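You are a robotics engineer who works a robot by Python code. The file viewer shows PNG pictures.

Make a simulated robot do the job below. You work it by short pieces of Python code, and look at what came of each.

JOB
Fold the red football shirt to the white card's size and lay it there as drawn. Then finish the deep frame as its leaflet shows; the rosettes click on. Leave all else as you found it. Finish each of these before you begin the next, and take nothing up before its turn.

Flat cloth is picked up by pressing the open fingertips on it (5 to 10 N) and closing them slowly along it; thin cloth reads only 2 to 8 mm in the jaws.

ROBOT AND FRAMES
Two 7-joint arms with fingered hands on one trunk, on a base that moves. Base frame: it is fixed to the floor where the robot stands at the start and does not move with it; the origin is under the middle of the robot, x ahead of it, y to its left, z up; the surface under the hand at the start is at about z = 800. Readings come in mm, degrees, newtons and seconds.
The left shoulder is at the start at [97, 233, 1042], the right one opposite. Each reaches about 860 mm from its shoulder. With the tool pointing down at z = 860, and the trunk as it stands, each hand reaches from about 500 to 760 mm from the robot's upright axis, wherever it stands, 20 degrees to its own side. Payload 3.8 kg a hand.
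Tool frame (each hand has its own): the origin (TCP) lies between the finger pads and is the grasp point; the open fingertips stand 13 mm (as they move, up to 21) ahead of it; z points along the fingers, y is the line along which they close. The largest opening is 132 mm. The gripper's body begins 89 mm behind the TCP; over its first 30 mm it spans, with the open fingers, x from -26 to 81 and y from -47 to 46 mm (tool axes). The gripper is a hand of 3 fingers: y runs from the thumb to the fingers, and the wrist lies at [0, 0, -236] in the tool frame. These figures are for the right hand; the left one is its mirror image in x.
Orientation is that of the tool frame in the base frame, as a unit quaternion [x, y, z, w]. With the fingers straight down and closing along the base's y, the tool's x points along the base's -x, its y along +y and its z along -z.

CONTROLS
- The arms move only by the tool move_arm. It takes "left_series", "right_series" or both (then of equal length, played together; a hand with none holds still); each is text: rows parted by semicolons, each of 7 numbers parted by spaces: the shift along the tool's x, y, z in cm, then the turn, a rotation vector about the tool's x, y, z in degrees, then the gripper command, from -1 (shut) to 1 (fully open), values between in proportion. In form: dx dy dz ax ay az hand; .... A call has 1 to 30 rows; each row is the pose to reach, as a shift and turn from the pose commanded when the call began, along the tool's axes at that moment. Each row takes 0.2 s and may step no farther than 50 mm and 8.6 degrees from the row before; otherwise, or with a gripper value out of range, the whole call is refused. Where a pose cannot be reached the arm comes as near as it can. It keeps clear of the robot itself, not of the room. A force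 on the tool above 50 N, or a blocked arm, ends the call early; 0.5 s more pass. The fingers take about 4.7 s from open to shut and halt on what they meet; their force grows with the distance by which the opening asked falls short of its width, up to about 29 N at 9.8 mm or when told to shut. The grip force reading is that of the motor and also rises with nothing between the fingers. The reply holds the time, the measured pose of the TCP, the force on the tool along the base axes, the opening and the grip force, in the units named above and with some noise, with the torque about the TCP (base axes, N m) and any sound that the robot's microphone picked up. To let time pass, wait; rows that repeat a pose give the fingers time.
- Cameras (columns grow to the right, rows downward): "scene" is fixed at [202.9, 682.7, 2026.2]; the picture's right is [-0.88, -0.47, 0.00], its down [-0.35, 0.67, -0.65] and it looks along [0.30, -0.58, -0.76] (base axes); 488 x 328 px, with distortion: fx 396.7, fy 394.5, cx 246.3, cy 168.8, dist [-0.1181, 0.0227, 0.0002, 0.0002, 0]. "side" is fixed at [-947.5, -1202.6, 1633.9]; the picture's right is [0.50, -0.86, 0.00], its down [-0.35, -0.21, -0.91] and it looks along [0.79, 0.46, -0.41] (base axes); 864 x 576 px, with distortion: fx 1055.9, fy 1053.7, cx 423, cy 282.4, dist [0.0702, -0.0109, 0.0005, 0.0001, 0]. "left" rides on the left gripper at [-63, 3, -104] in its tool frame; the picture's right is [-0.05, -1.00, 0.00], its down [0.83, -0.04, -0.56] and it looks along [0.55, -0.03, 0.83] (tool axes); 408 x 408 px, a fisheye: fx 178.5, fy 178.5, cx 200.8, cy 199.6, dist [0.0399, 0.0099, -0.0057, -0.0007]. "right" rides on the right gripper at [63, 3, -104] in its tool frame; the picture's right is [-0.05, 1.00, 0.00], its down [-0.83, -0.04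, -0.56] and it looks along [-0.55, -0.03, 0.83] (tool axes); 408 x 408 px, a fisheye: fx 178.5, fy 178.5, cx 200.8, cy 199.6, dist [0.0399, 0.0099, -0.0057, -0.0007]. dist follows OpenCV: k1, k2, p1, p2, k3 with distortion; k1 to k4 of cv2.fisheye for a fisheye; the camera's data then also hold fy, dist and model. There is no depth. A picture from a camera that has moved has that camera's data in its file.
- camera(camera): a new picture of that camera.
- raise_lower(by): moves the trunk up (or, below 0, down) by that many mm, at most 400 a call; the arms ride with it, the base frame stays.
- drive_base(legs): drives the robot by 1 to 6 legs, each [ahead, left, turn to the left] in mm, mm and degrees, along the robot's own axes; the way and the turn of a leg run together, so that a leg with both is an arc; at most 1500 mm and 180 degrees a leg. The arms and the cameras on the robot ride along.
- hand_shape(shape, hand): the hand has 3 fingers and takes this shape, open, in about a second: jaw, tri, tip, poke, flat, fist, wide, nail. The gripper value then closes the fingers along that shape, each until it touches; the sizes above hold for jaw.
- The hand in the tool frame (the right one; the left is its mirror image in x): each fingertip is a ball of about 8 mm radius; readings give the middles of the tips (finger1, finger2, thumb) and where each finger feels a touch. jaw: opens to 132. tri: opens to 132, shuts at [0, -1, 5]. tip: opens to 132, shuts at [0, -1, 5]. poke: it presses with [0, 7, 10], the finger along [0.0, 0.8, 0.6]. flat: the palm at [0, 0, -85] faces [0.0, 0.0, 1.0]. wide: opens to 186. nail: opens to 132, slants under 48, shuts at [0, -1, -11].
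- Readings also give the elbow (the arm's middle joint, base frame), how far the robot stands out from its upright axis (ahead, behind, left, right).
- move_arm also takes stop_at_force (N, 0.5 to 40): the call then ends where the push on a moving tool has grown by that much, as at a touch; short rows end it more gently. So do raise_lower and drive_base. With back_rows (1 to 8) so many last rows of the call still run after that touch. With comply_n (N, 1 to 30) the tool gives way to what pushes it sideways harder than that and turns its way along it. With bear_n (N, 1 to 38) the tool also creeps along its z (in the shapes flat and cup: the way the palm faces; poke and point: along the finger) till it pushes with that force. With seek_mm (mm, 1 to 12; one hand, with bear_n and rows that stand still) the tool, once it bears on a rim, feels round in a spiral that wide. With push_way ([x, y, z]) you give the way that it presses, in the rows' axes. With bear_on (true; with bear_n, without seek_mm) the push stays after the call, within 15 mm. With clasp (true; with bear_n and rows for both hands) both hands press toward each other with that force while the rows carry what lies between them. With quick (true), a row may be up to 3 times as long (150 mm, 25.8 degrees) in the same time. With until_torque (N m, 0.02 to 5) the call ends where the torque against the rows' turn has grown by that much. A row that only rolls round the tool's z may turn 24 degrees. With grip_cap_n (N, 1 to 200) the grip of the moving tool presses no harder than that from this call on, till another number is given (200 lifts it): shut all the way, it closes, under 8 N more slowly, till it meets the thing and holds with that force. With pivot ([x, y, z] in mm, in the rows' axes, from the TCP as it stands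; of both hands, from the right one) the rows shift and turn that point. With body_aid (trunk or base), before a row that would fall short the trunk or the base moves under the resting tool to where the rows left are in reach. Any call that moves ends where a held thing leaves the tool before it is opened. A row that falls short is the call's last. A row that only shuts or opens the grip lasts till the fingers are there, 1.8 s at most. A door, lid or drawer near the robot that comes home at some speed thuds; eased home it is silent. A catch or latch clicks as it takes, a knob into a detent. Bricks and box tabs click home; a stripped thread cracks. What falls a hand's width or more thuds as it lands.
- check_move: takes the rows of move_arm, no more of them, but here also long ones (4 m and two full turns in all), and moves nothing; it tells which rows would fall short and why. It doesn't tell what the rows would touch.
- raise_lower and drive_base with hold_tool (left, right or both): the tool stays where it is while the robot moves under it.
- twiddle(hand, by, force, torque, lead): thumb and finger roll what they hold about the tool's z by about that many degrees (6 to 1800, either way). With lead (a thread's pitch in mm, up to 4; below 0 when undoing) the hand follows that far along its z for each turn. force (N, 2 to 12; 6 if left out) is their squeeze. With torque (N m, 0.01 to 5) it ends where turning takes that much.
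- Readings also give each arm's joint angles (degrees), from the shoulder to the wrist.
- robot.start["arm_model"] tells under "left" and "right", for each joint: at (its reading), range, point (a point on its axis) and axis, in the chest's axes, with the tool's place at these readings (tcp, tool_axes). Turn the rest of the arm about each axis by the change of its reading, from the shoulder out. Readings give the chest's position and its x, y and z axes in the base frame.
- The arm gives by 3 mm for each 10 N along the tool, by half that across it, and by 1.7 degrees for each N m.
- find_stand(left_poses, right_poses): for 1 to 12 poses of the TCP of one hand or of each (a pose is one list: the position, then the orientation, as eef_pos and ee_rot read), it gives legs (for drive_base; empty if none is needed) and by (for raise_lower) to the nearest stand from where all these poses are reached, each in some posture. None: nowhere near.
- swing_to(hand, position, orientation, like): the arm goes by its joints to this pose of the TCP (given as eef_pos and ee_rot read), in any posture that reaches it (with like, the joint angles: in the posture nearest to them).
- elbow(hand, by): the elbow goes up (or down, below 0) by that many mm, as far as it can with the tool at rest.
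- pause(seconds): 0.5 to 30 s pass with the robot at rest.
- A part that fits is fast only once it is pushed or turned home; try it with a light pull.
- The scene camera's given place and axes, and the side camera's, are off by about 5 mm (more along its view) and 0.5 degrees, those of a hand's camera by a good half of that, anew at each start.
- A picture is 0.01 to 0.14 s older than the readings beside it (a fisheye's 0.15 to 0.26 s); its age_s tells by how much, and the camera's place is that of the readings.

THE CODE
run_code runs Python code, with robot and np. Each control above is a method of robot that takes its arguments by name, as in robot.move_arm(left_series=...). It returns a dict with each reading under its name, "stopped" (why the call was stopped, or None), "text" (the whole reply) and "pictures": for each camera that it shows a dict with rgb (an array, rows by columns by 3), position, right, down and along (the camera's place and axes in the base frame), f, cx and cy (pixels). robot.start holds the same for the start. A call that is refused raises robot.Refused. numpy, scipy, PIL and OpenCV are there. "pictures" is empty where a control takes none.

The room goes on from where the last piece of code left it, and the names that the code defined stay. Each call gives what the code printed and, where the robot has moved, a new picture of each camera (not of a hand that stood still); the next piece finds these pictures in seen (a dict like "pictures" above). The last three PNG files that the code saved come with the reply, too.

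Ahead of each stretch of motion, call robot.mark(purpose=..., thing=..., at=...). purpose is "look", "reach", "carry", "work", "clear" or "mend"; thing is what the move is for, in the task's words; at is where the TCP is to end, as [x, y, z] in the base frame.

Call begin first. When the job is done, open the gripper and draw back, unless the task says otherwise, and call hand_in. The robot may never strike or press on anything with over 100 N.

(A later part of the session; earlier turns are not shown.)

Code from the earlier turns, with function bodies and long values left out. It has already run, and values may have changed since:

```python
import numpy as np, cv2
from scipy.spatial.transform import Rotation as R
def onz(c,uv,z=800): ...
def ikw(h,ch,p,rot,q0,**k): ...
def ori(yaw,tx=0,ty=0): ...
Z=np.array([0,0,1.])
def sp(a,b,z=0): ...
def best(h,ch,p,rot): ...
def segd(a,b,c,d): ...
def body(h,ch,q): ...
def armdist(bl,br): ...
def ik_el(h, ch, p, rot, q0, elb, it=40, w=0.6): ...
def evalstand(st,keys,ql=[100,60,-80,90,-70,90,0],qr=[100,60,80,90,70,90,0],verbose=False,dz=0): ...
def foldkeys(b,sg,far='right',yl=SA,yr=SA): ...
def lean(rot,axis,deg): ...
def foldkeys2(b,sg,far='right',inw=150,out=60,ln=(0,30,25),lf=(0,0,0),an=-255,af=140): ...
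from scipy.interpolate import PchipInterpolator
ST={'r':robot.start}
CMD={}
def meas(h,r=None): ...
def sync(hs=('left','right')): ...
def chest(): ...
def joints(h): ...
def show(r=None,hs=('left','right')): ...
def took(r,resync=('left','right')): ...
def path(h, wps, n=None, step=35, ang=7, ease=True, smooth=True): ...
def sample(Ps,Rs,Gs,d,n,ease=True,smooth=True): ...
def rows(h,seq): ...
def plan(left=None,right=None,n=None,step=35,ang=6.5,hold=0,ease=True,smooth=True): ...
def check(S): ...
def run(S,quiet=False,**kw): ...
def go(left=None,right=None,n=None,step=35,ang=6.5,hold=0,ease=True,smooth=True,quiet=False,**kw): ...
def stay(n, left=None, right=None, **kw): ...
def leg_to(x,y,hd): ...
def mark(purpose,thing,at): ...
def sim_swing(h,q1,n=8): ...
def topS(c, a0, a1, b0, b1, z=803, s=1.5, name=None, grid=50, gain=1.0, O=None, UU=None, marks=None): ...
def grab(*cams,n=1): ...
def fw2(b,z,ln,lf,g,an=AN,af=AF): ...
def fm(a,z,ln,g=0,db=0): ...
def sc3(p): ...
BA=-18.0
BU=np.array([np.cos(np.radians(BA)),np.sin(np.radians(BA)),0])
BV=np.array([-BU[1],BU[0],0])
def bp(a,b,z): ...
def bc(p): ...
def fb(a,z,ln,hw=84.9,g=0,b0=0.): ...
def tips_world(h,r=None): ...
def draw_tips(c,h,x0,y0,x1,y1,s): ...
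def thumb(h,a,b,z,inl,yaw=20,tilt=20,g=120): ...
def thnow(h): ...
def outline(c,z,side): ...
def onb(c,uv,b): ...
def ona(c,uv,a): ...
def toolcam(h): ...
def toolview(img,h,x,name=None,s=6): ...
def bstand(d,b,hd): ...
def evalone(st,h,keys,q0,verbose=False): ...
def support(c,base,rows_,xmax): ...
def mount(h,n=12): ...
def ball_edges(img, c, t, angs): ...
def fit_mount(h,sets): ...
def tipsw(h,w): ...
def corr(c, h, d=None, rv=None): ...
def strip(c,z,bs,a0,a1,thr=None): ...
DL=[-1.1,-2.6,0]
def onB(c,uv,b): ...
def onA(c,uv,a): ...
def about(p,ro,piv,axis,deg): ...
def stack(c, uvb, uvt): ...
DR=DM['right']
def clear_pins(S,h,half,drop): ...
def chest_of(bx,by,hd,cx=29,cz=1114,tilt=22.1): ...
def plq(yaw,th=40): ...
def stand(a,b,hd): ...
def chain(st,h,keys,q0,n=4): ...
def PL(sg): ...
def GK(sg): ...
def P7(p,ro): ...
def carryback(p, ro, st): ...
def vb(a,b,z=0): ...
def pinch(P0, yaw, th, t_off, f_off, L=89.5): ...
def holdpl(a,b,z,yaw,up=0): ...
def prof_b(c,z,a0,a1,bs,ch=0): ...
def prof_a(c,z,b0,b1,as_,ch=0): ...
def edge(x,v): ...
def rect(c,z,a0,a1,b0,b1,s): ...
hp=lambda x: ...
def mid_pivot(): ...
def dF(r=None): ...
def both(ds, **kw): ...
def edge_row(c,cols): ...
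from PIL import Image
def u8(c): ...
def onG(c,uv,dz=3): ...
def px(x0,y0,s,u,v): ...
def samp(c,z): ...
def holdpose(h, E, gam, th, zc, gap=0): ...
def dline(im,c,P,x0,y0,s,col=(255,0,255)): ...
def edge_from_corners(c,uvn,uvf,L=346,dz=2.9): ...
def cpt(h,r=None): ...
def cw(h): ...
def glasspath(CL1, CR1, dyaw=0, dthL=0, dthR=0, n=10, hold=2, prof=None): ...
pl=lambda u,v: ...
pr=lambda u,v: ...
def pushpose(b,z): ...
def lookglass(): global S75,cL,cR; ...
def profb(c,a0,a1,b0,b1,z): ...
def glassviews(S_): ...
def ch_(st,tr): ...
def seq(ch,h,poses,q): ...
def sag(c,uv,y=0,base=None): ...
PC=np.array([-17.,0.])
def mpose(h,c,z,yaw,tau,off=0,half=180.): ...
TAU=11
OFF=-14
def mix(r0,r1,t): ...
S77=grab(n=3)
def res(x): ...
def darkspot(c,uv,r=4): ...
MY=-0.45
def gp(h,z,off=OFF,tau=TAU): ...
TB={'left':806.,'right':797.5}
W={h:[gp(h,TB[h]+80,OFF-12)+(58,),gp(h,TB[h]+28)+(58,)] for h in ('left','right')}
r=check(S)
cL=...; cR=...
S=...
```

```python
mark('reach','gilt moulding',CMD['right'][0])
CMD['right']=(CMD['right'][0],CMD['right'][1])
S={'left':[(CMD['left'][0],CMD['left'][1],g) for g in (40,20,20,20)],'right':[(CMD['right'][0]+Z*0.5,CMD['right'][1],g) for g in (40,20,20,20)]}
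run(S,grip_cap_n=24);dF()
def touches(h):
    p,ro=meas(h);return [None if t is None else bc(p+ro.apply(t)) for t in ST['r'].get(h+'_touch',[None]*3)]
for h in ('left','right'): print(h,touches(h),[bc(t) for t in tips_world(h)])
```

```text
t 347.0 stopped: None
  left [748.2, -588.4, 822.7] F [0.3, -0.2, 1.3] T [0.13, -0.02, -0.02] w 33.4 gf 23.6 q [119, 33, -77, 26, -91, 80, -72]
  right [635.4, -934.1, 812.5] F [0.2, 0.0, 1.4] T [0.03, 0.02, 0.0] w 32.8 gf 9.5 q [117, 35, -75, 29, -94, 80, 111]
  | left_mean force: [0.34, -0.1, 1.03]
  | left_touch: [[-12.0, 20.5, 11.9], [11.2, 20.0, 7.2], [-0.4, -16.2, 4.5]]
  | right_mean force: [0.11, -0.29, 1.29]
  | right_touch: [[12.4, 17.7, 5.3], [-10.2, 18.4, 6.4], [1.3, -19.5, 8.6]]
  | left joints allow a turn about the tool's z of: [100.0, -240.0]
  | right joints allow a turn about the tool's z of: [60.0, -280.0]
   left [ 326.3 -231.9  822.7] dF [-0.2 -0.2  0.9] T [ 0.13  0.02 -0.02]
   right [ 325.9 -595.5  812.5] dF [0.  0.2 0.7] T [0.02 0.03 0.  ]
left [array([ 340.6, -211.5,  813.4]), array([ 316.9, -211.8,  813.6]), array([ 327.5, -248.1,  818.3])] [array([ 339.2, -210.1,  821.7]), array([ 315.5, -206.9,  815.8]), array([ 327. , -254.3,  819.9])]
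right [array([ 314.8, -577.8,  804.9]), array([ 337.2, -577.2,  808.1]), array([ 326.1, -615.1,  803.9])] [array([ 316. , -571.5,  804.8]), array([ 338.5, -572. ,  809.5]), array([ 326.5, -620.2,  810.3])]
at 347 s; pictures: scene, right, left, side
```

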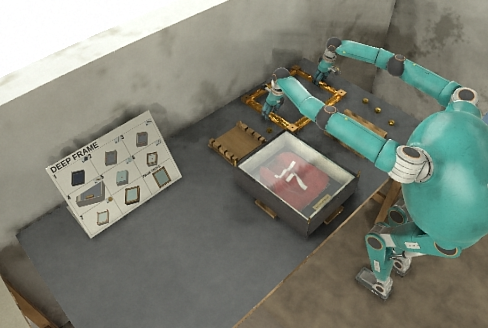

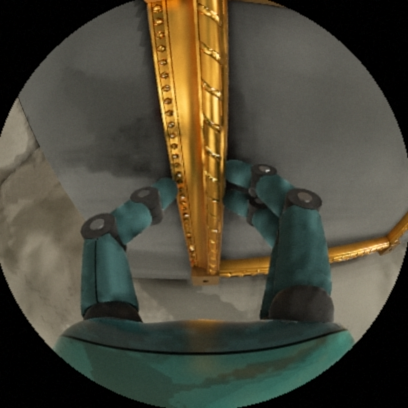

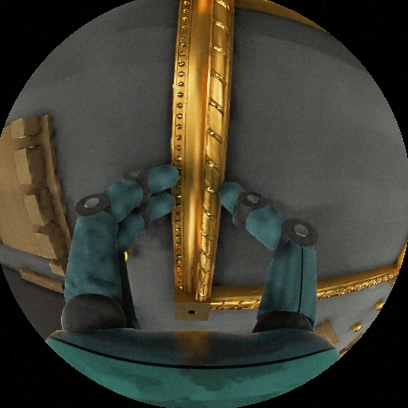

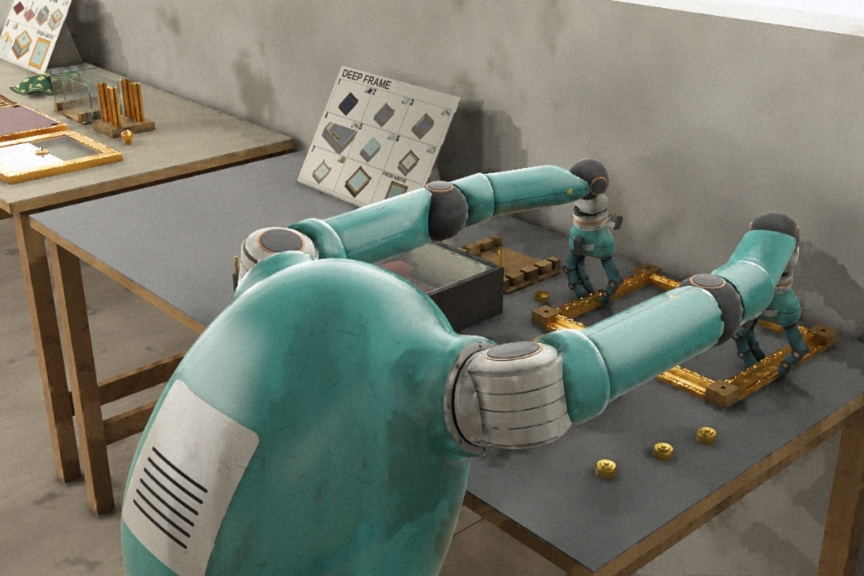

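```python
c=corr(S77['right'],'right',DR)
print('wood bar ends',[bc(onz(c,((u-816)/2-.5,v/2-.5),z)) for u,v,z in ((1121,220,843),(1152,218,843),(1350,210,843),(1380,210,843))])
print(ST['r']['left_fingertips'],ST['r']['right_fingertips'])
DRAG=68
S=plan(left=[(CMD['left'][0]+vb(-DRAG,0,0.3),None,20)],right=[(CMD['right'][0]+vb(-DRAG,0,0.3),None,20)],n=8,hold=1)
ch=chest()
for h in ('left','right'):
    p,ro=gp(h,CMD[h][0][2]-2,-DRAG,0);q,e,a=ikw(h,ch,p,ro,joints(h),it=40,null=0.02);print(h,np.round(q),e,a)
```

```text
wood bar ends [array([  87.7, -484.5,  843. ]), array([  89.3, -464.8,  843. ]), array([  90.1, -340.9,  843. ]), array([  89.2, -320.4,  843. ])]
[[-12.2, 21.9, 3.5], [12.2, 24.9, 4.8], [-0.3, -22.4, 2.8]] [[11.3, 24.0, 5.6], [-11.7, 23.6, 5.2], [-0.3, -24.6, 2.4]]
left [119.  38. -78.  35. -86.  91. -68.] 1.449228509952941e-13 1.360634667644336e-14
right [117.  39. -76.  37. -88.  90. 115.] 3.126388037344441e-13 2.3230096905679537e-14
at 347 s; pictures: none, as the robot has not moved
```

```python
mark('carry','gilt moulding',S['right'][-1][0])
run(S);dF()
for h in ('left','right'): print(h,touches(h),[bc(t) for t in tips_world(h)])
S80=grab('left','right',n=2);cR=corr(S80['right'],'right',DR);cL=corr(S80['left'],'left',DL)
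print('L hole',bc(onz(cL,darkspot(cL,(191,312),3),826.3)),'R hole',bc(onz(cR,darkspot(cR,(205,281),2),816.5)))
```

```text
t 349.1 stopped: None
  left [683.0, -567.6, 823.2] F [0.1, -2.2, 0.6] T [0.11, 0.03, 0.0] w 32.8 gf 24.0 q [116, 52, -78, 67, -93, 81, -50]
  right [570.6, -912.8, 813.3] F [0.3, 1.8, 3.2] T [0.05, -0.03, 0.03] w 30.4 gf 4.8 q [113, 52, -75, 68, -95, 81, 132]
  | left_touch: [[-12.2, 20.1, 12.0], [11.6, 19.9, 6.7], [-0.1, -17.2, 5.0]]
  | right_touch: [[12.1, 17.6, 5.5], [-10.4, 18.2, 7.4], [1.3, -18.9, 9.4]]
  | left joints allow a turn about the tool's z of: [120.0, -220.0]
  | right joints allow a turn about the tool's z of: [40.0, -300.0]
   left [ 257.9 -232.3  823.2] dF [ 0.3 -2.3  0.5] T [0.1  0.06 0.  ]
   right [ 257.7 -595.3  813.3] dF [-0.4  2.3  2.6] T [ 0.06 -0.01  0.03]
left [array([ 272.3, -212.2,  813.8]), array([ 248. , -212.2,  814.5]), array([ 258.8, -249.5,  818.2])] [array([ 270.3, -211.2,  821.9]), array([ 247.7, -208.1,  815.9]), array([ 257.9, -255.7,  820.5])]
right [array([ 247. , -577.7,  805.5]), array([ 269.4, -577.2,  807.9]), array([ 258.1, -614.2,  803.9])] [array([ 247.8, -571.3,  805.6]), array([ 270.1, -571.9,  810. ]), array([ 257.8, -618.1,  809.1])]
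L hole [ 121.7 -232.4  826.3] R hole [ 424.  -596.9  816.5]
at 349 s; pictures: scene, right, left, side
```

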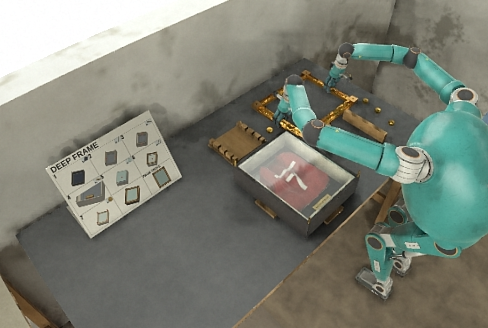

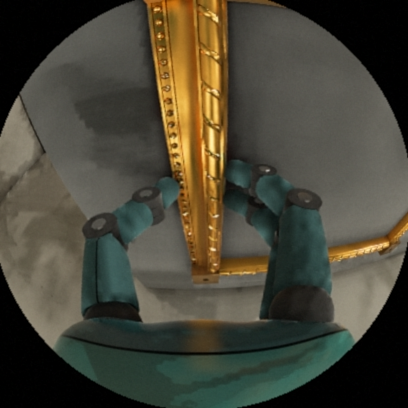

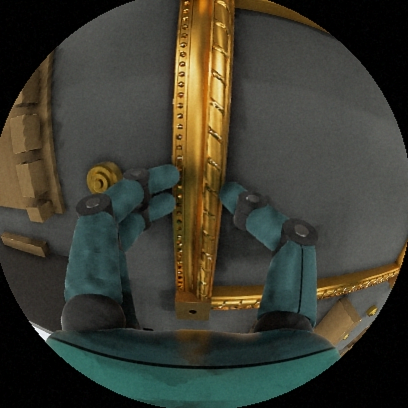

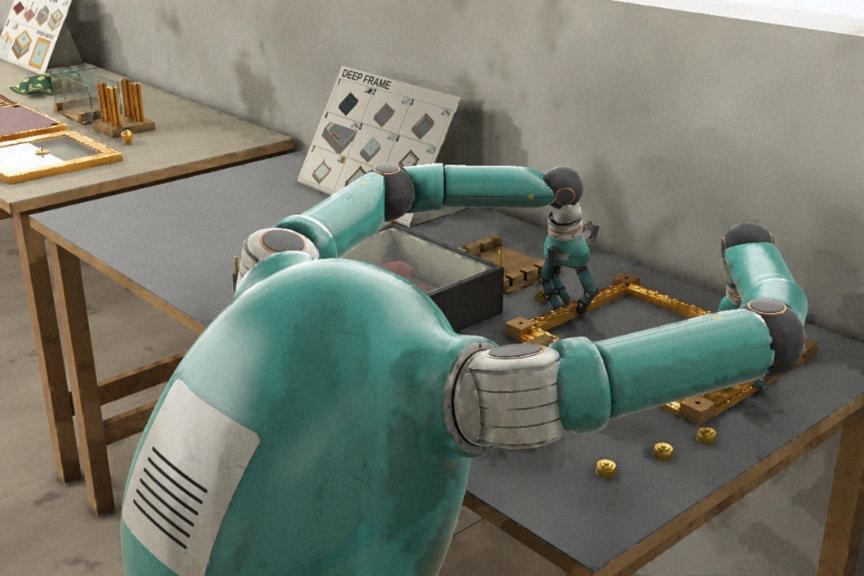

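```python
TB={'left':804.5,'right':794.8}
q=R.from_euler('z',MY,degrees=True)
rG={'left':q*lean(ori(BA),BU,-2),'right':q*lean(ori(BA),BU,5.5)}
for h in rG: print(h,[np.round(rG[h].apply(t)@np.array([BU,BV,Z]).T,1) for t in ([0,28,6],[0,-28,4.2])])
pG={'left':bp(272.3,-231.0,TB['left']+18),'right':bp(272.0,-596.0,TB['right']+17.5)}
sync()
S={h:[(CMD[h][0],CMD[h][1],50)] for h in rG}
S2=plan(left=[(pG['left'],rG['left'],47)],right=[(pG['right'],rG['right'],47)],n=4,hold=1)
for h in S:
    S[h]=[(CMD[h][0]+Z*0.6,CMD[h][1],47)]*3+[(p+Z*0.8*(i<3),ro,g) for i,(p,ro,g) in enumerate(S2[h])]
mark('reach','gilt moulding',pG['right'])
run(S);dF();print(ST['r']['left_fingertips'],ST['r']['right_fingertips'])
for h in ('left','right'): print(h,touches(h),[bc(t) for t in tips_world(h)])
```

```text
left [array([ 0.2, 27.8, -7. ]), array([ -0.2, -28.1,  -3.2])]
right [array([ 0.2, 28.4, -3.3]), array([ -0.2, -27.5,  -6.9])]
t 351.8 stopped: None
  left [697.5, -570.3, 821.9] F [0.6, 0.2, 0.1] T [-0.04, 0.1, -0.02] w 47.8 gf 0.1 q [118, 39, -76, 36, -85, 90, -68]
  right [583.9, -917.9, 812.3] F [-0.1, -0.2, 0.7] T [0.04, -0.02, 0.0] w 47.2 gf 0.1 q [115, 41, -72, 39, -86, 89, 114]
  | left joints allow a turn about the tool's z of: [100.0, -240.0]
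  | right joints allow a turn about the tool's z of: [60.0, -280.0]
   left [ 272.5 -230.4  821.9] dF [-0.   0.2  0. ] T [-0.07  0.08 -0.02]
   right [ 271.9 -596.1  812.3] dF [-0.2  0.2  0.1] T [ 0.04 -0.01  0.  ]
[[-11.9, 30.2, 5.3], [11.7, 32.5, 5.4], [-0.4, -32.3, 2.9]] [[12.4, 31.3, 5.9], [-12.6, 32.1, 5.7], [0.1, -33.7, 4.2]]
left [None, None, None] [array([ 284.7, -200.5,  815.4]), array([ 261.1, -198. ,  815.2]), array([ 272.7, -262.8,  820.3])]
right [None, None, None] [array([ 259.9, -564.2,  809.6]), array([ 284.9, -563.7,  809.8]), array([ 271.4, -629.2,  804.7])]
at 352 s; pictures: scene, right, left, side
```

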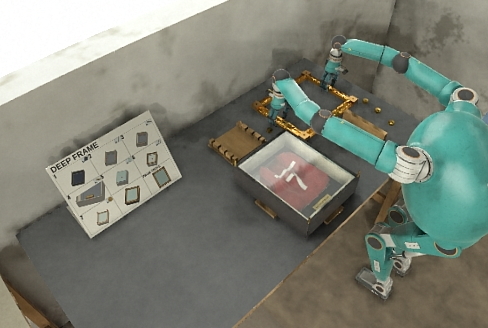

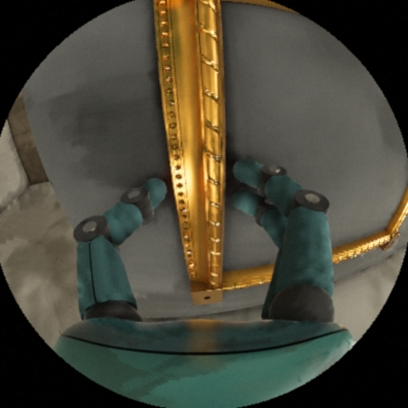

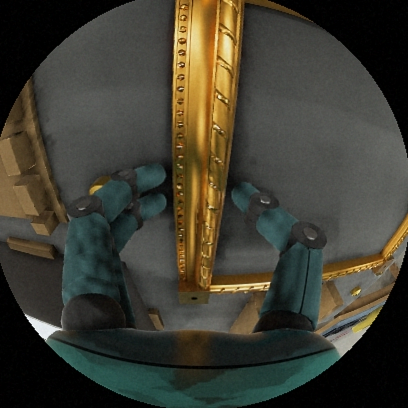

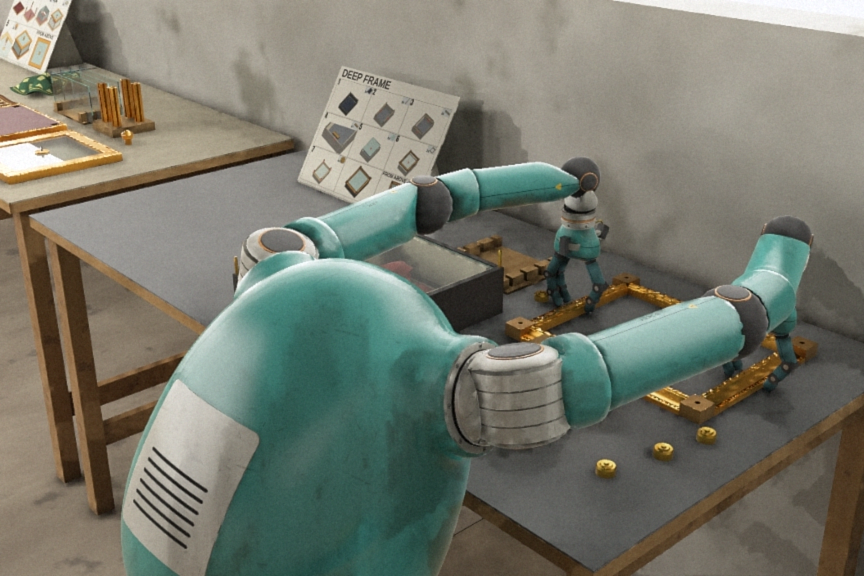

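```python
rG={'left':q*lean(ori(BA),BU,0.3),'right':q*lean(ori(BA),BU,3.0)}
S={h:[(CMD[h][0]+vb(0,-0.5 if h=='left' else 0.4,-0.5),mix(CMD[h][1],rG[h],t),g) for t,g in ((0.6,42),(1,42),(1,42),(1,42),(1,42))] for h in rG}
run(S,bear_n=3);dF()
for h in ('left','right'): print(h,touches(h),[bc(t) for t in tips_world(h)])
S={h:[(CMD[h][0],CMD[h][1],g) for g in (20,20,20,20)] for h in rG}
run(S,bear_n=3,grip_cap_n=24);dF()
for h in ('left','right'): print(h,touches(h),[bc(t) for t in tips_world(h)])
```

```text
t 353.0 stopped: None
  left [697.1, -571.0, 818.8] F [0.6, -0.3, 3.2] T [-0.01, 0.03, -0.02] w 42.2 gf 0.1 q [118, 38, -78, 34, -87, 91, -68]
  right [584.1, -917.0, 810.4] F [0.4, 0.3, 3.1] T [0.05, 0.03, 0.0] w 40.8 gf 0.2 q [116, 40, -74, 38, -87, 90, 114]
  | left_mean force: [0.32, -0.09, 1.88]
  | left_touch: [[-15.9, 28.3, 14.1], [8.6, 27.5, 14.3], [-4.1, -34.8, 14.3]]
  | right_mean force: [0.28, -0.15, 2.26]
  | right_touch: [-, -, [-2.2, -33.4, 14.7]]
  | left joints allow a turn about the tool's z of: [100.0, -240.0]
  | right joints allow a turn about the tool's z of: [50.0, -280.0]
   left [ 272.4 -231.1  818.8] dF [-0.2 -0.2  1.8] T [-0.02  0.03 -0.02]
   right [ 271.8 -595.1  810.4] dF [0.2 0.4 1.7] T [0.04 0.04 0.  ]
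left [array([ 288.4, -203. ,  804.7]), array([ 263.9, -203.6,  804.5]), array([ 276.2, -266. ,  804.5])] [array([ 284.6, -202.4,  813.7]), array([ 259.9, -202.7,  813.6]), array([ 272.3, -261.6,  815.2])]
right [None, None, array([ 273.6, -627.7,  793.9])] [array([ 260.2, -565.6,  806.1]), array([ 283.5, -565.5,  807.6]), array([ 270.9, -624.7,  805.4])]
t 354.6 stopped: None
  left [697.1, -570.3, 818.3] F [0.8, 1.1, 2.7] T [0.08, 0.05, -0.02] w 34.4 gf 23.7 q [118, 38, -78, 34, -87, 91, -68]
  right [583.9, -917.4, 809.7] F [-0.4, -1.1, 1.9] T [0.03, 0.0, 0.0] w 32.2 gf 23.8 q [116, 40, -74, 38, -87, 90, 114]
  | left_mean force: [0.69, 1.11, 2.75]
  | left_touch: [[-11.3, 18.8, 4.6], [11.1, 20.3, 6.8], [0.1, -18.1, 2.4]]
  | right_mean force: [-0.43, -1.04, 1.97]
  | right_touch: [[11.6, 18.7, 5.3], [-12.0, 19.2, 4.3], [0.3, -18.0, 4.8]]
  | left joints allow a turn about the tool's z of: [100.0, -240.0]
  | right joints allow a turn about the tool's z of: [50.0, -280.0]
   left [ 272.1 -230.5  818.3] dF [-0.2  1.1  2.6] T [ 0.06  0.07 -0.02]
   right [ 271.7 -595.6  809.7] dF [-0.2 -0.7  1.4] T [0.03 0.01 0.  ]
left [array([ 283.5, -211.7,  813.7]), array([ 261.1, -210.1,  811.6]), array([ 271.9, -248.6,  815.8])] [array([ 283.9, -205.9,  813.8]), array([ 260.5, -206.7,  813.3]), array([ 272.4, -254.8,  815.5])]
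right [array([ 260.3, -576.5,  805.5]), array([ 284. , -576.3,  806.4]), array([ 271.2, -613.3,  803.9])] [array([ 260.1, -571.4,  806.7]), array([ 284.6, -571.6,  806.1]), array([ 271.1, -619.6,  805. ])]
at 355 s; pictures: scene, right, left, side
```

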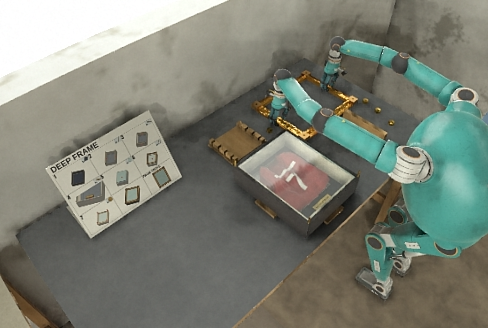

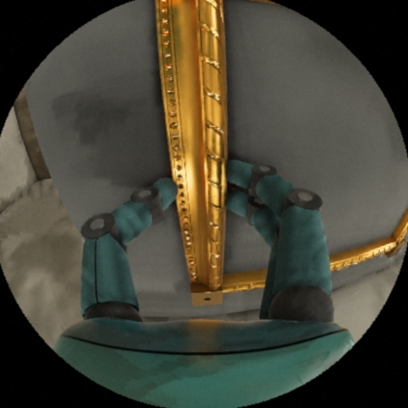

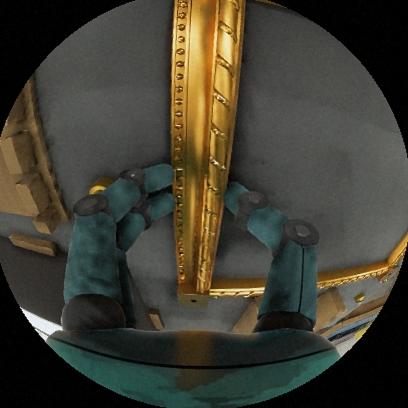

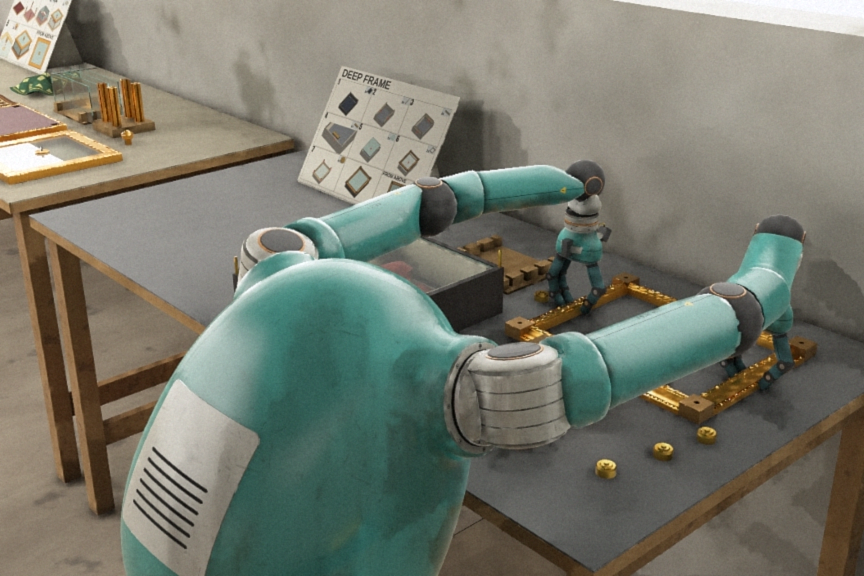

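```python
S81=grab('left','right',n=4);P81={h:meas(h) for h in ('left','right')}
sync();mark('carry','gilt moulding',CMD['right'][0]+Z*20)
run(both([(0,0,z) for z in (1.5,4,8,13,18,21,21,21)]));dF()
for h in ('left','right'): print(h,ST['r'][h+'_fingertips'])
S82=grab('left','right',n=2)
for h,p_ in (('left',(192,299)),('right',(207,298))): print(h,darkspot(S81[h],p_,2),darkspot(S82[h],p_,2))
```

```text
t 356.3 stopped: None
  left [697.6, -570.3, 838.1] F [0.4, 0.6, -1.3] T [0.04, 0.04, -0.02] w 34.0 gf 24.3 q [120, 38, -77, 33, -86, 93, -68]
  right [584.2, -917.7, 830.0] F [-0.3, -0.8, -1.0] T [-0.01, 0.0, -0.01] w 32.2 gf 24.2 q [118, 40, -74, 38, -87, 92, 114]
  | left_mean force: [0.29, 0.53, -1.33]
  | left_touch: [[-12.0, 18.6, 3.7], [10.7, 19.0, 5.4], [-0.1, -18.4, 3.1]]
  | right_mean force: [-0.24, -0.86, -0.91]
  | right_touch: [[12.6, 19.1, 4.7], [-11.7, 19.0, 4.9], [-0.7, -18.3, 5.6]]
  | left joints allow a turn about the tool's z of: [100.0, -240.0]
  | right joints allow a turn about the tool's z of: [50.0, -280.0]
   left [ 272.6 -230.3  838.1] dF [-0.4  0.4 -1.4] T [ 0.03  0.05 -0.02]
   right [ 272.1 -595.8  830. ] dF [-0.1 -0.4 -1.5] T [-0.01 -0.   -0.01]
left [[-11.6, 24.6, 4.6], [11.8, 23.7, 5.1], [-0.4, -24.3, 2.7]]
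right [[11.9, 23.8, 4.3], [-12.6, 23.9, 4.9], [0.4, -24.3, 3.4]]
left [193.63809524 300.65705128] [191.4370471  299.82835145]
right [206.90909091 298.71980219] [206.67420814 299.05279035]
at 356 s; pictures: scene, right, left, side
```

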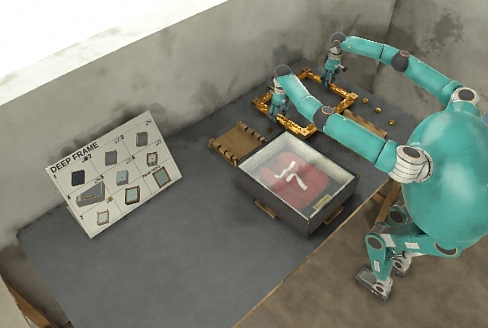

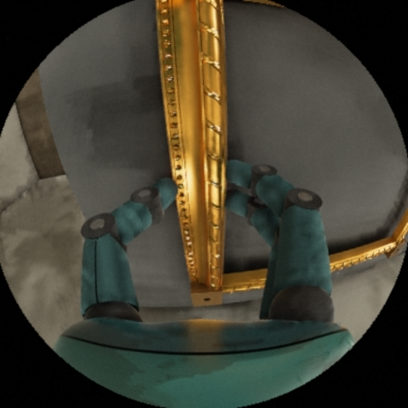

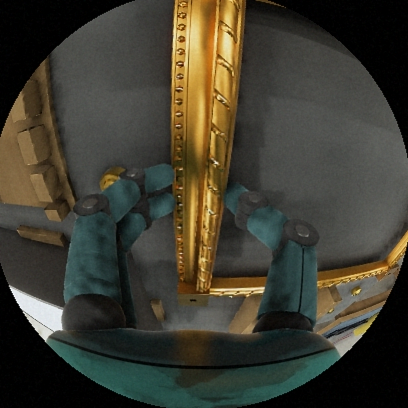

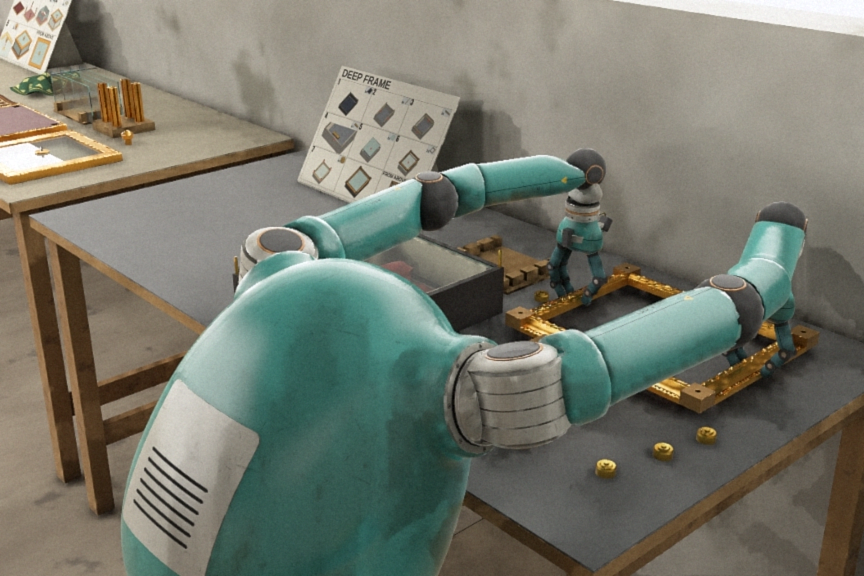

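```python
bx,by,bh=ST['r']['robot x, y, heading']
M0=(CMD['left'][0]+CMD['right'][0])/2;print(bc(M0))
def held(c,dz,yaw):
    qq=R.from_euler('z',yaw,degrees=True);m=bp(c[0],c[1],M0[2]+dz)
    return {h:(m+qq.apply(H0[h][0]-M0),qq*H0[h][1]) for h in H0}
H0={h:CMD[h] for h in ('left','right')}
for a0,b0,hd in ((-475,-400,52),(-465,-380,52),(-465,-360,50),(-465,-400,58),(-460,-340,48)):
    ch=ch_(stand(a0,b0,hd),'mid');txt='';bd={}
    for h in ('left','right'):
        o=seq(ch,h,[held(PC,dz,90.45)[h] for dz in (125,70)],joints(h));bd[h]=body(h,ch,o[1][0])
        txt+=' %s %s q4 %d e%.0f/%.0f'%(h,np.round(o[1][0]).astype(int).tolist(),o[0][0][3],o[0][1],o[1][1])
    print(a0,b0,hd,txt,round(armdist(bd['left'],bd['right'])))
```

```text
[ 271.9 -413.   835. ]
-475 -400 52  left [135, 49, -83, 98, -71, 89, 26] q4 94 e0/0 right [126, 39, -81, 4, -82, 99, 58] q4 4 e15/58 303
-465 -380 52  left [135, 50, -82, 103, -71, 88, 30] q4 98 e0/0 right [126, 49, -86, 36, -75, 97, 67] q4 23 e0/0 329
-465 -360 50  left [135, 51, -81, 107, -71, 88, 35] q4 102 e0/0 right [127, 50, -87, 41, -74, 96, 69] q4 31 e0/0 335
-465 -400 58  left [136, 43, -83, 94, -71, 88, 22] q4 89 e0/0 right [125, 58, -87, 42, -74, 96, 70] q4 32 e0/0 339
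-460 -340 48  left [134, 53, -80, 111, -70, 88, 40] q4 107 e0/0 right [128, 52, -88, 48, -73, 95, 72] q4 40 e0/0 342
at 356 s; pictures: none, as the robot has not moved
```

```python
stP=stand(-463,-345,54);DZ=126
ch=ch_(stP,'mid')
for h in ('left','right'):
    o=seq(ch,h,[held(PC,dz,90.45)[h] for dz in (DZ,70)],joints(h));print(h,[np.round(x[0]).astype(int).tolist() for x in o])
pre={h:carryback(*held(PC,DZ,90.45)[h],stP) for h in H0}
mp=(pre['left'][0]+pre['right'][0])/2;dyaw=np.degrees((pre['left'][1]*H0['left'][1].inv()).as_rotvec()[2]);print(bc(mp),dyaw)
d=(mp-M0)@np.array([BU,BV,Z]).T
T=[0,0.18,0.45,1];K=np.array([[0,0,0,0],[-6,-2,42,0.5],[d[0]*0.35,d[1]*0.33,95,dyaw*0.3],[d[0],d[1],d[2],dyaw]])
n=28;u=np.arange(1,n+1)/n;uu=np.linspace(0,1,2001);v=np.clip(np.minimum(uu,1-uu)/(2.5/n),0,1)*0.85+0.15;s=np.r_[0,np.cumsum((v[1:]+v[:-1])/2)];u=np.interp(u,uu,s/s[-1])
ds=PchipInterpolator(T,K)(u);S=both([tuple(x) for x in ds]+[tuple(ds[-1])]*2)
print([round(np.linalg.norm(S['left'][i+1][0]-S['left'][i][0])) for i in range(n)])
r=check(S)
if 'every row' in r['text']:
    mark('carry','gilt moulding',S['right'][-1][0])
    r=run({h:s[:13] for h,s in S.items()});dF();SM=S
```

```text
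left [[140, 45, -76, 100, -66, 94, 33], [136, 45, -81, 104, -71, 88, 35]]
right [[130, 61, -83, 51, -75, 102, 73], [126, 63, -88, 57, -73, 94, 75]]
[ 112.  -569.1  961. ] 36.95000000000001
[6, 9, 9, 9, 9, 11, 15, 18, 19, 19, 18, 16, 15, 15, 16, 16, 16, 16, 16, 16, 16, 16, 16, 17, 16, 11, 5, 0]
check: every row is in reach
left fingertips at the last pose, as now bent (base frame): [[385.0, -643.0, 961.0], [362.0, -651.0, 960.0], [389.0, -692.0, 962.0]]
right fingertips at the last pose, as now bent (base frame): [[480.0, -997.0, 952.0], [503.0, -989.0, 952.0], [507.0, -1039.0, 950.0]]
t 359.4 stopped: None
  left [589.8, -595.2, 934.4] F [0.4, 0.0, -1.4] T [-0.01, 0.08, -0.01] w 33.8 gf 24.2 q [126, 51, -73, 71, -81, 100, -29]
  right [548.3, -958.3, 925.6] F [0.2, -0.1, -1.0] T [0.02, 0.02, -0.03] w 32.2 gf 24.2 q [124, 50, -72, 44, -85, 101, 102]
  | left_touch: [[-12.5, 18.9, 3.9], [10.7, 18.4, 5.4], [0.0, -18.3, 3.3]]
  | right_touch: [[12.1, 19.6, 4.6], [-11.7, 16.8, 4.2], [0.3, -18.6, 3.9]]
  | left joints allow a turn about the tool's z of: [140.0, -200.0]
  | right joints allow a turn about the tool's z of: [70.0, -270.0]
   left [ 177.8 -287.3  934.4] dF [-0.1 -0.1 -1.5] T [-0.03  0.07 -0.01]
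   right [ 250.5 -645.5  925.6] dF [ 0.1  0.4 -1.6] T [ 0.01  0.03 -0.03]
at 359 s; pictures: scene, right, left, side
```

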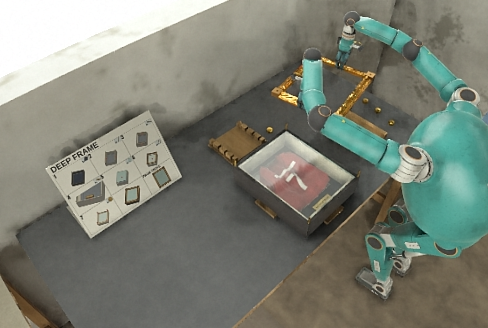

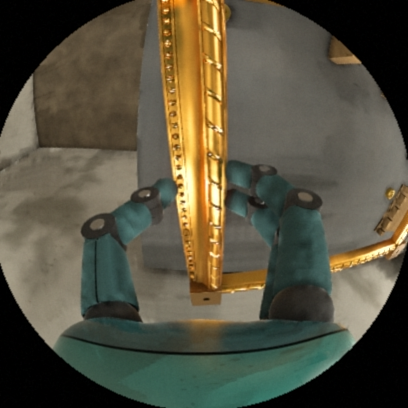

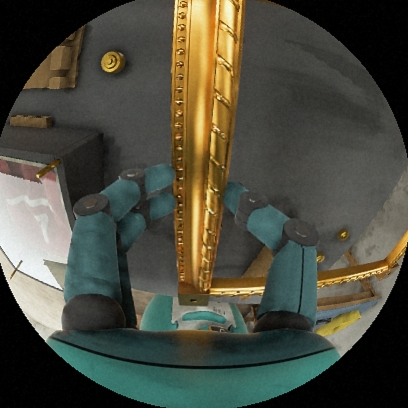

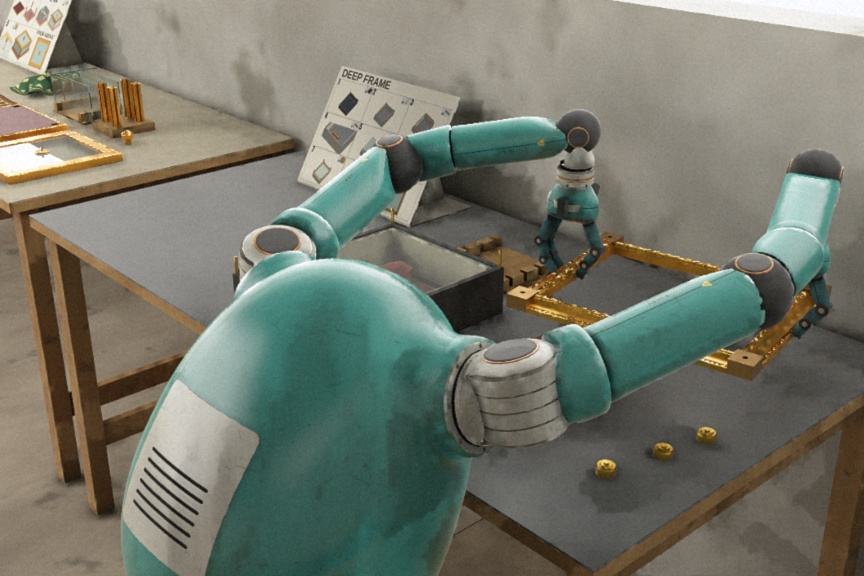

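```python
r=run({h:s[13:] for h,s in SM.items()});dF()
leg=leg_to(*stP);print(leg)
# clearance of the torso along that arc
bx,by,bh=ST['r']['robot x, y, heading'];sup=lambda a: np.interp(abs(a),[0,15,30,45,60,75,90],[126,130,140,154,172,191,208])
for t in np.linspace(0,1,6):
    th=np.radians(leg[2])*t;dd=R.from_euler('z',np.radians(bh)+th/2).apply([leg[0]*t,leg[1]*t,0])*np.sinc(th/2/np.pi);p=bc(np.array([bx,by,0])+dd);hd=bh+leg[2]*t-BA
    print(p,round(hd),'clear',round(-268-p[0]-sup(hd)))
```

```text
t 363.1 stopped: None
  left [381.0, -670.1, 964.4] F [0.6, 0.3, -1.3] T [-0.04, 0.09, 0.01] w 33.8 gf 24.0 q [135, 44, -71, 100, -69, 97, 34]
  right [499.3, -1016.1, 955.3] F [0.0, -0.3, -0.5] T [0.02, 0.0, 0.01] w 32.0 gf 24.5 q [124, 60, -70, 51, -84, 106, 74]
  | left_mean force: [0.5, -0.18, -1.3]
  | left_touch: [[-12.1, 18.8, 4.5], [11.3, 18.9, 5.4], [0.1, -18.5, 3.1]]
  | right_mean force: [-0.24, 0.08, -0.67]
  | right_touch: [[11.8, 19.3, 5.6], [-11.4, 18.0, 4.1], [0.7, -19.4, 5.5]]
  | left joints allow a turn about the tool's z of: [210.0, -150.0]
  | right joints allow a turn about the tool's z of: [100.0, -240.0]
   left [   2.4 -423.1  964.4] dF [ 0.  -0.2 -1.4] T [-0.07  0.07  0.01]
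   right [ 221.8 -715.6  955.3] dF [-0.4  0.5 -1.3] T [0.02 0.01 0.01]
[3.7356992331813865, 80.69274196104968, 53.5]
[-430.6 -415.8    0. ] 0 clear 36
[-431.5 -399.7    0. ] 11 clear 35
[-435.4 -384.     0. ] 22 clear 33
[-442.1 -369.4    0. ] 33 clear 32
[-451.4 -356.2    0. ] 43 clear 31
[-463. -345.    0.] 54 clear 30
at 363 s; pictures: scene, right, left, side
```

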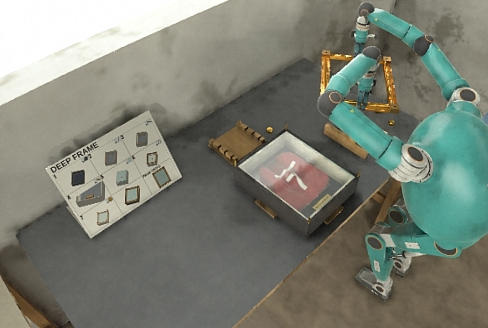

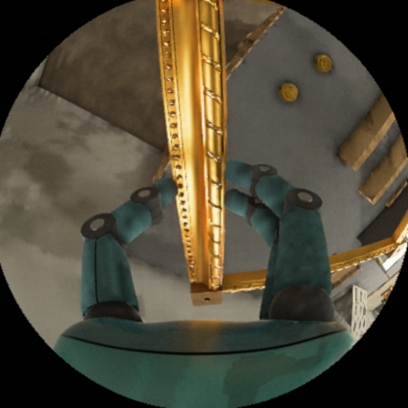

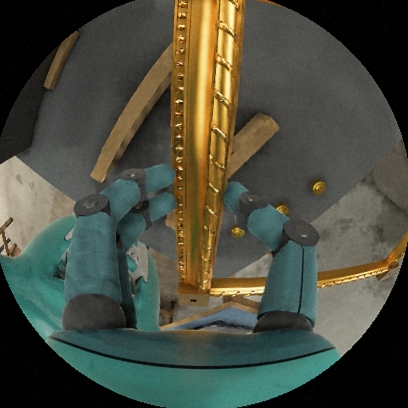

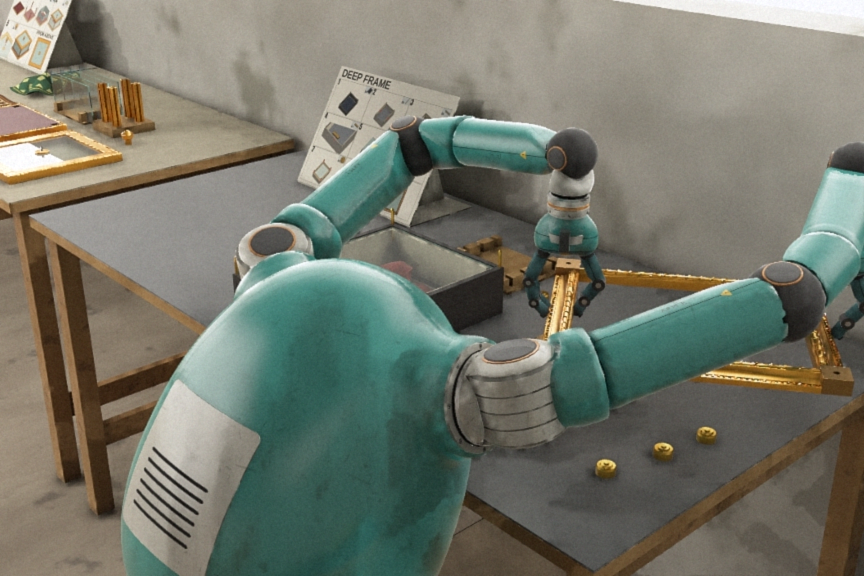

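```python
mark('carry','gilt moulding',held(PC,DZ,90.45)['right'][0])
r=took(robot.drive_base(legs=[leg]));show(r);print(r['robot x, y, heading'],stP);dF()
r=took(robot.pause(seconds=0.5));dF()
S83=grab(n=4);cR=corr(S83['right'],'right',DR);cL=corr(S83['left'],'left',DL)
Image.fromarray(u8(cL)).resize((1428,1428),Image.BICUBIC).save('a.png');Image.fromarray(u8(cR)).resize((1428,1428),Image.BICUBIC).save('b.png')
Image.fromarray(u8(S83['scene'])).crop((210,90,400,260)).resize((1140,1020),Image.BICUBIC).save('c.png')
```

```text
t 365.9 stopped: None
  left [322.0, -208.6, 964.7] F [0.7, 0.1, -1.2] T [-0.05, 0.01, -0.02] w 34.0 gf 24.4 q [135, 44, -71, 100, -69, 97, 34]
  right [669.6, -322.6, 955.3] F [-0.5, -0.4, -1.0] T [0.07, -0.02, 0.01] w 32.0 gf 23.7 q [124, 60, -70, 51, -84, 106, 74]
  | left_touch: [[-12.0, 19.6, 3.3], [11.1, 18.9, 5.1], [0.0, -18.3, 2.8]]
  | right_touch: [[12.3, 19.2, 5.2], [-11.8, 18.1, 4.5], [-0.6, -18.8, 5.3]]
[-37.5, -452.0, 35.2] (-37.45003010401295, -452.0396297262273, 36.0)
   left [-196.4   -2.4  964.7] dF [ 0.1  0.1 -1.3] T [-0.05 -0.01 -0.02]
   right [169.4  -3.4 955.3] dF [-0.5 -0.1 -1.6] T [0.07 0.   0.01]
   left [-196.9   -2.   964.7] dF [ 0.1  0.2 -1.3] T [-0.06  0.01 -0.01]
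   right [168.8  -2.7 955.5] dF [-0.5  0.2 -1.7] T [ 0.06 -0.01  0.02]
at 366 s; pictures: scene, right, left, side, a.png, b.png, c.png
```

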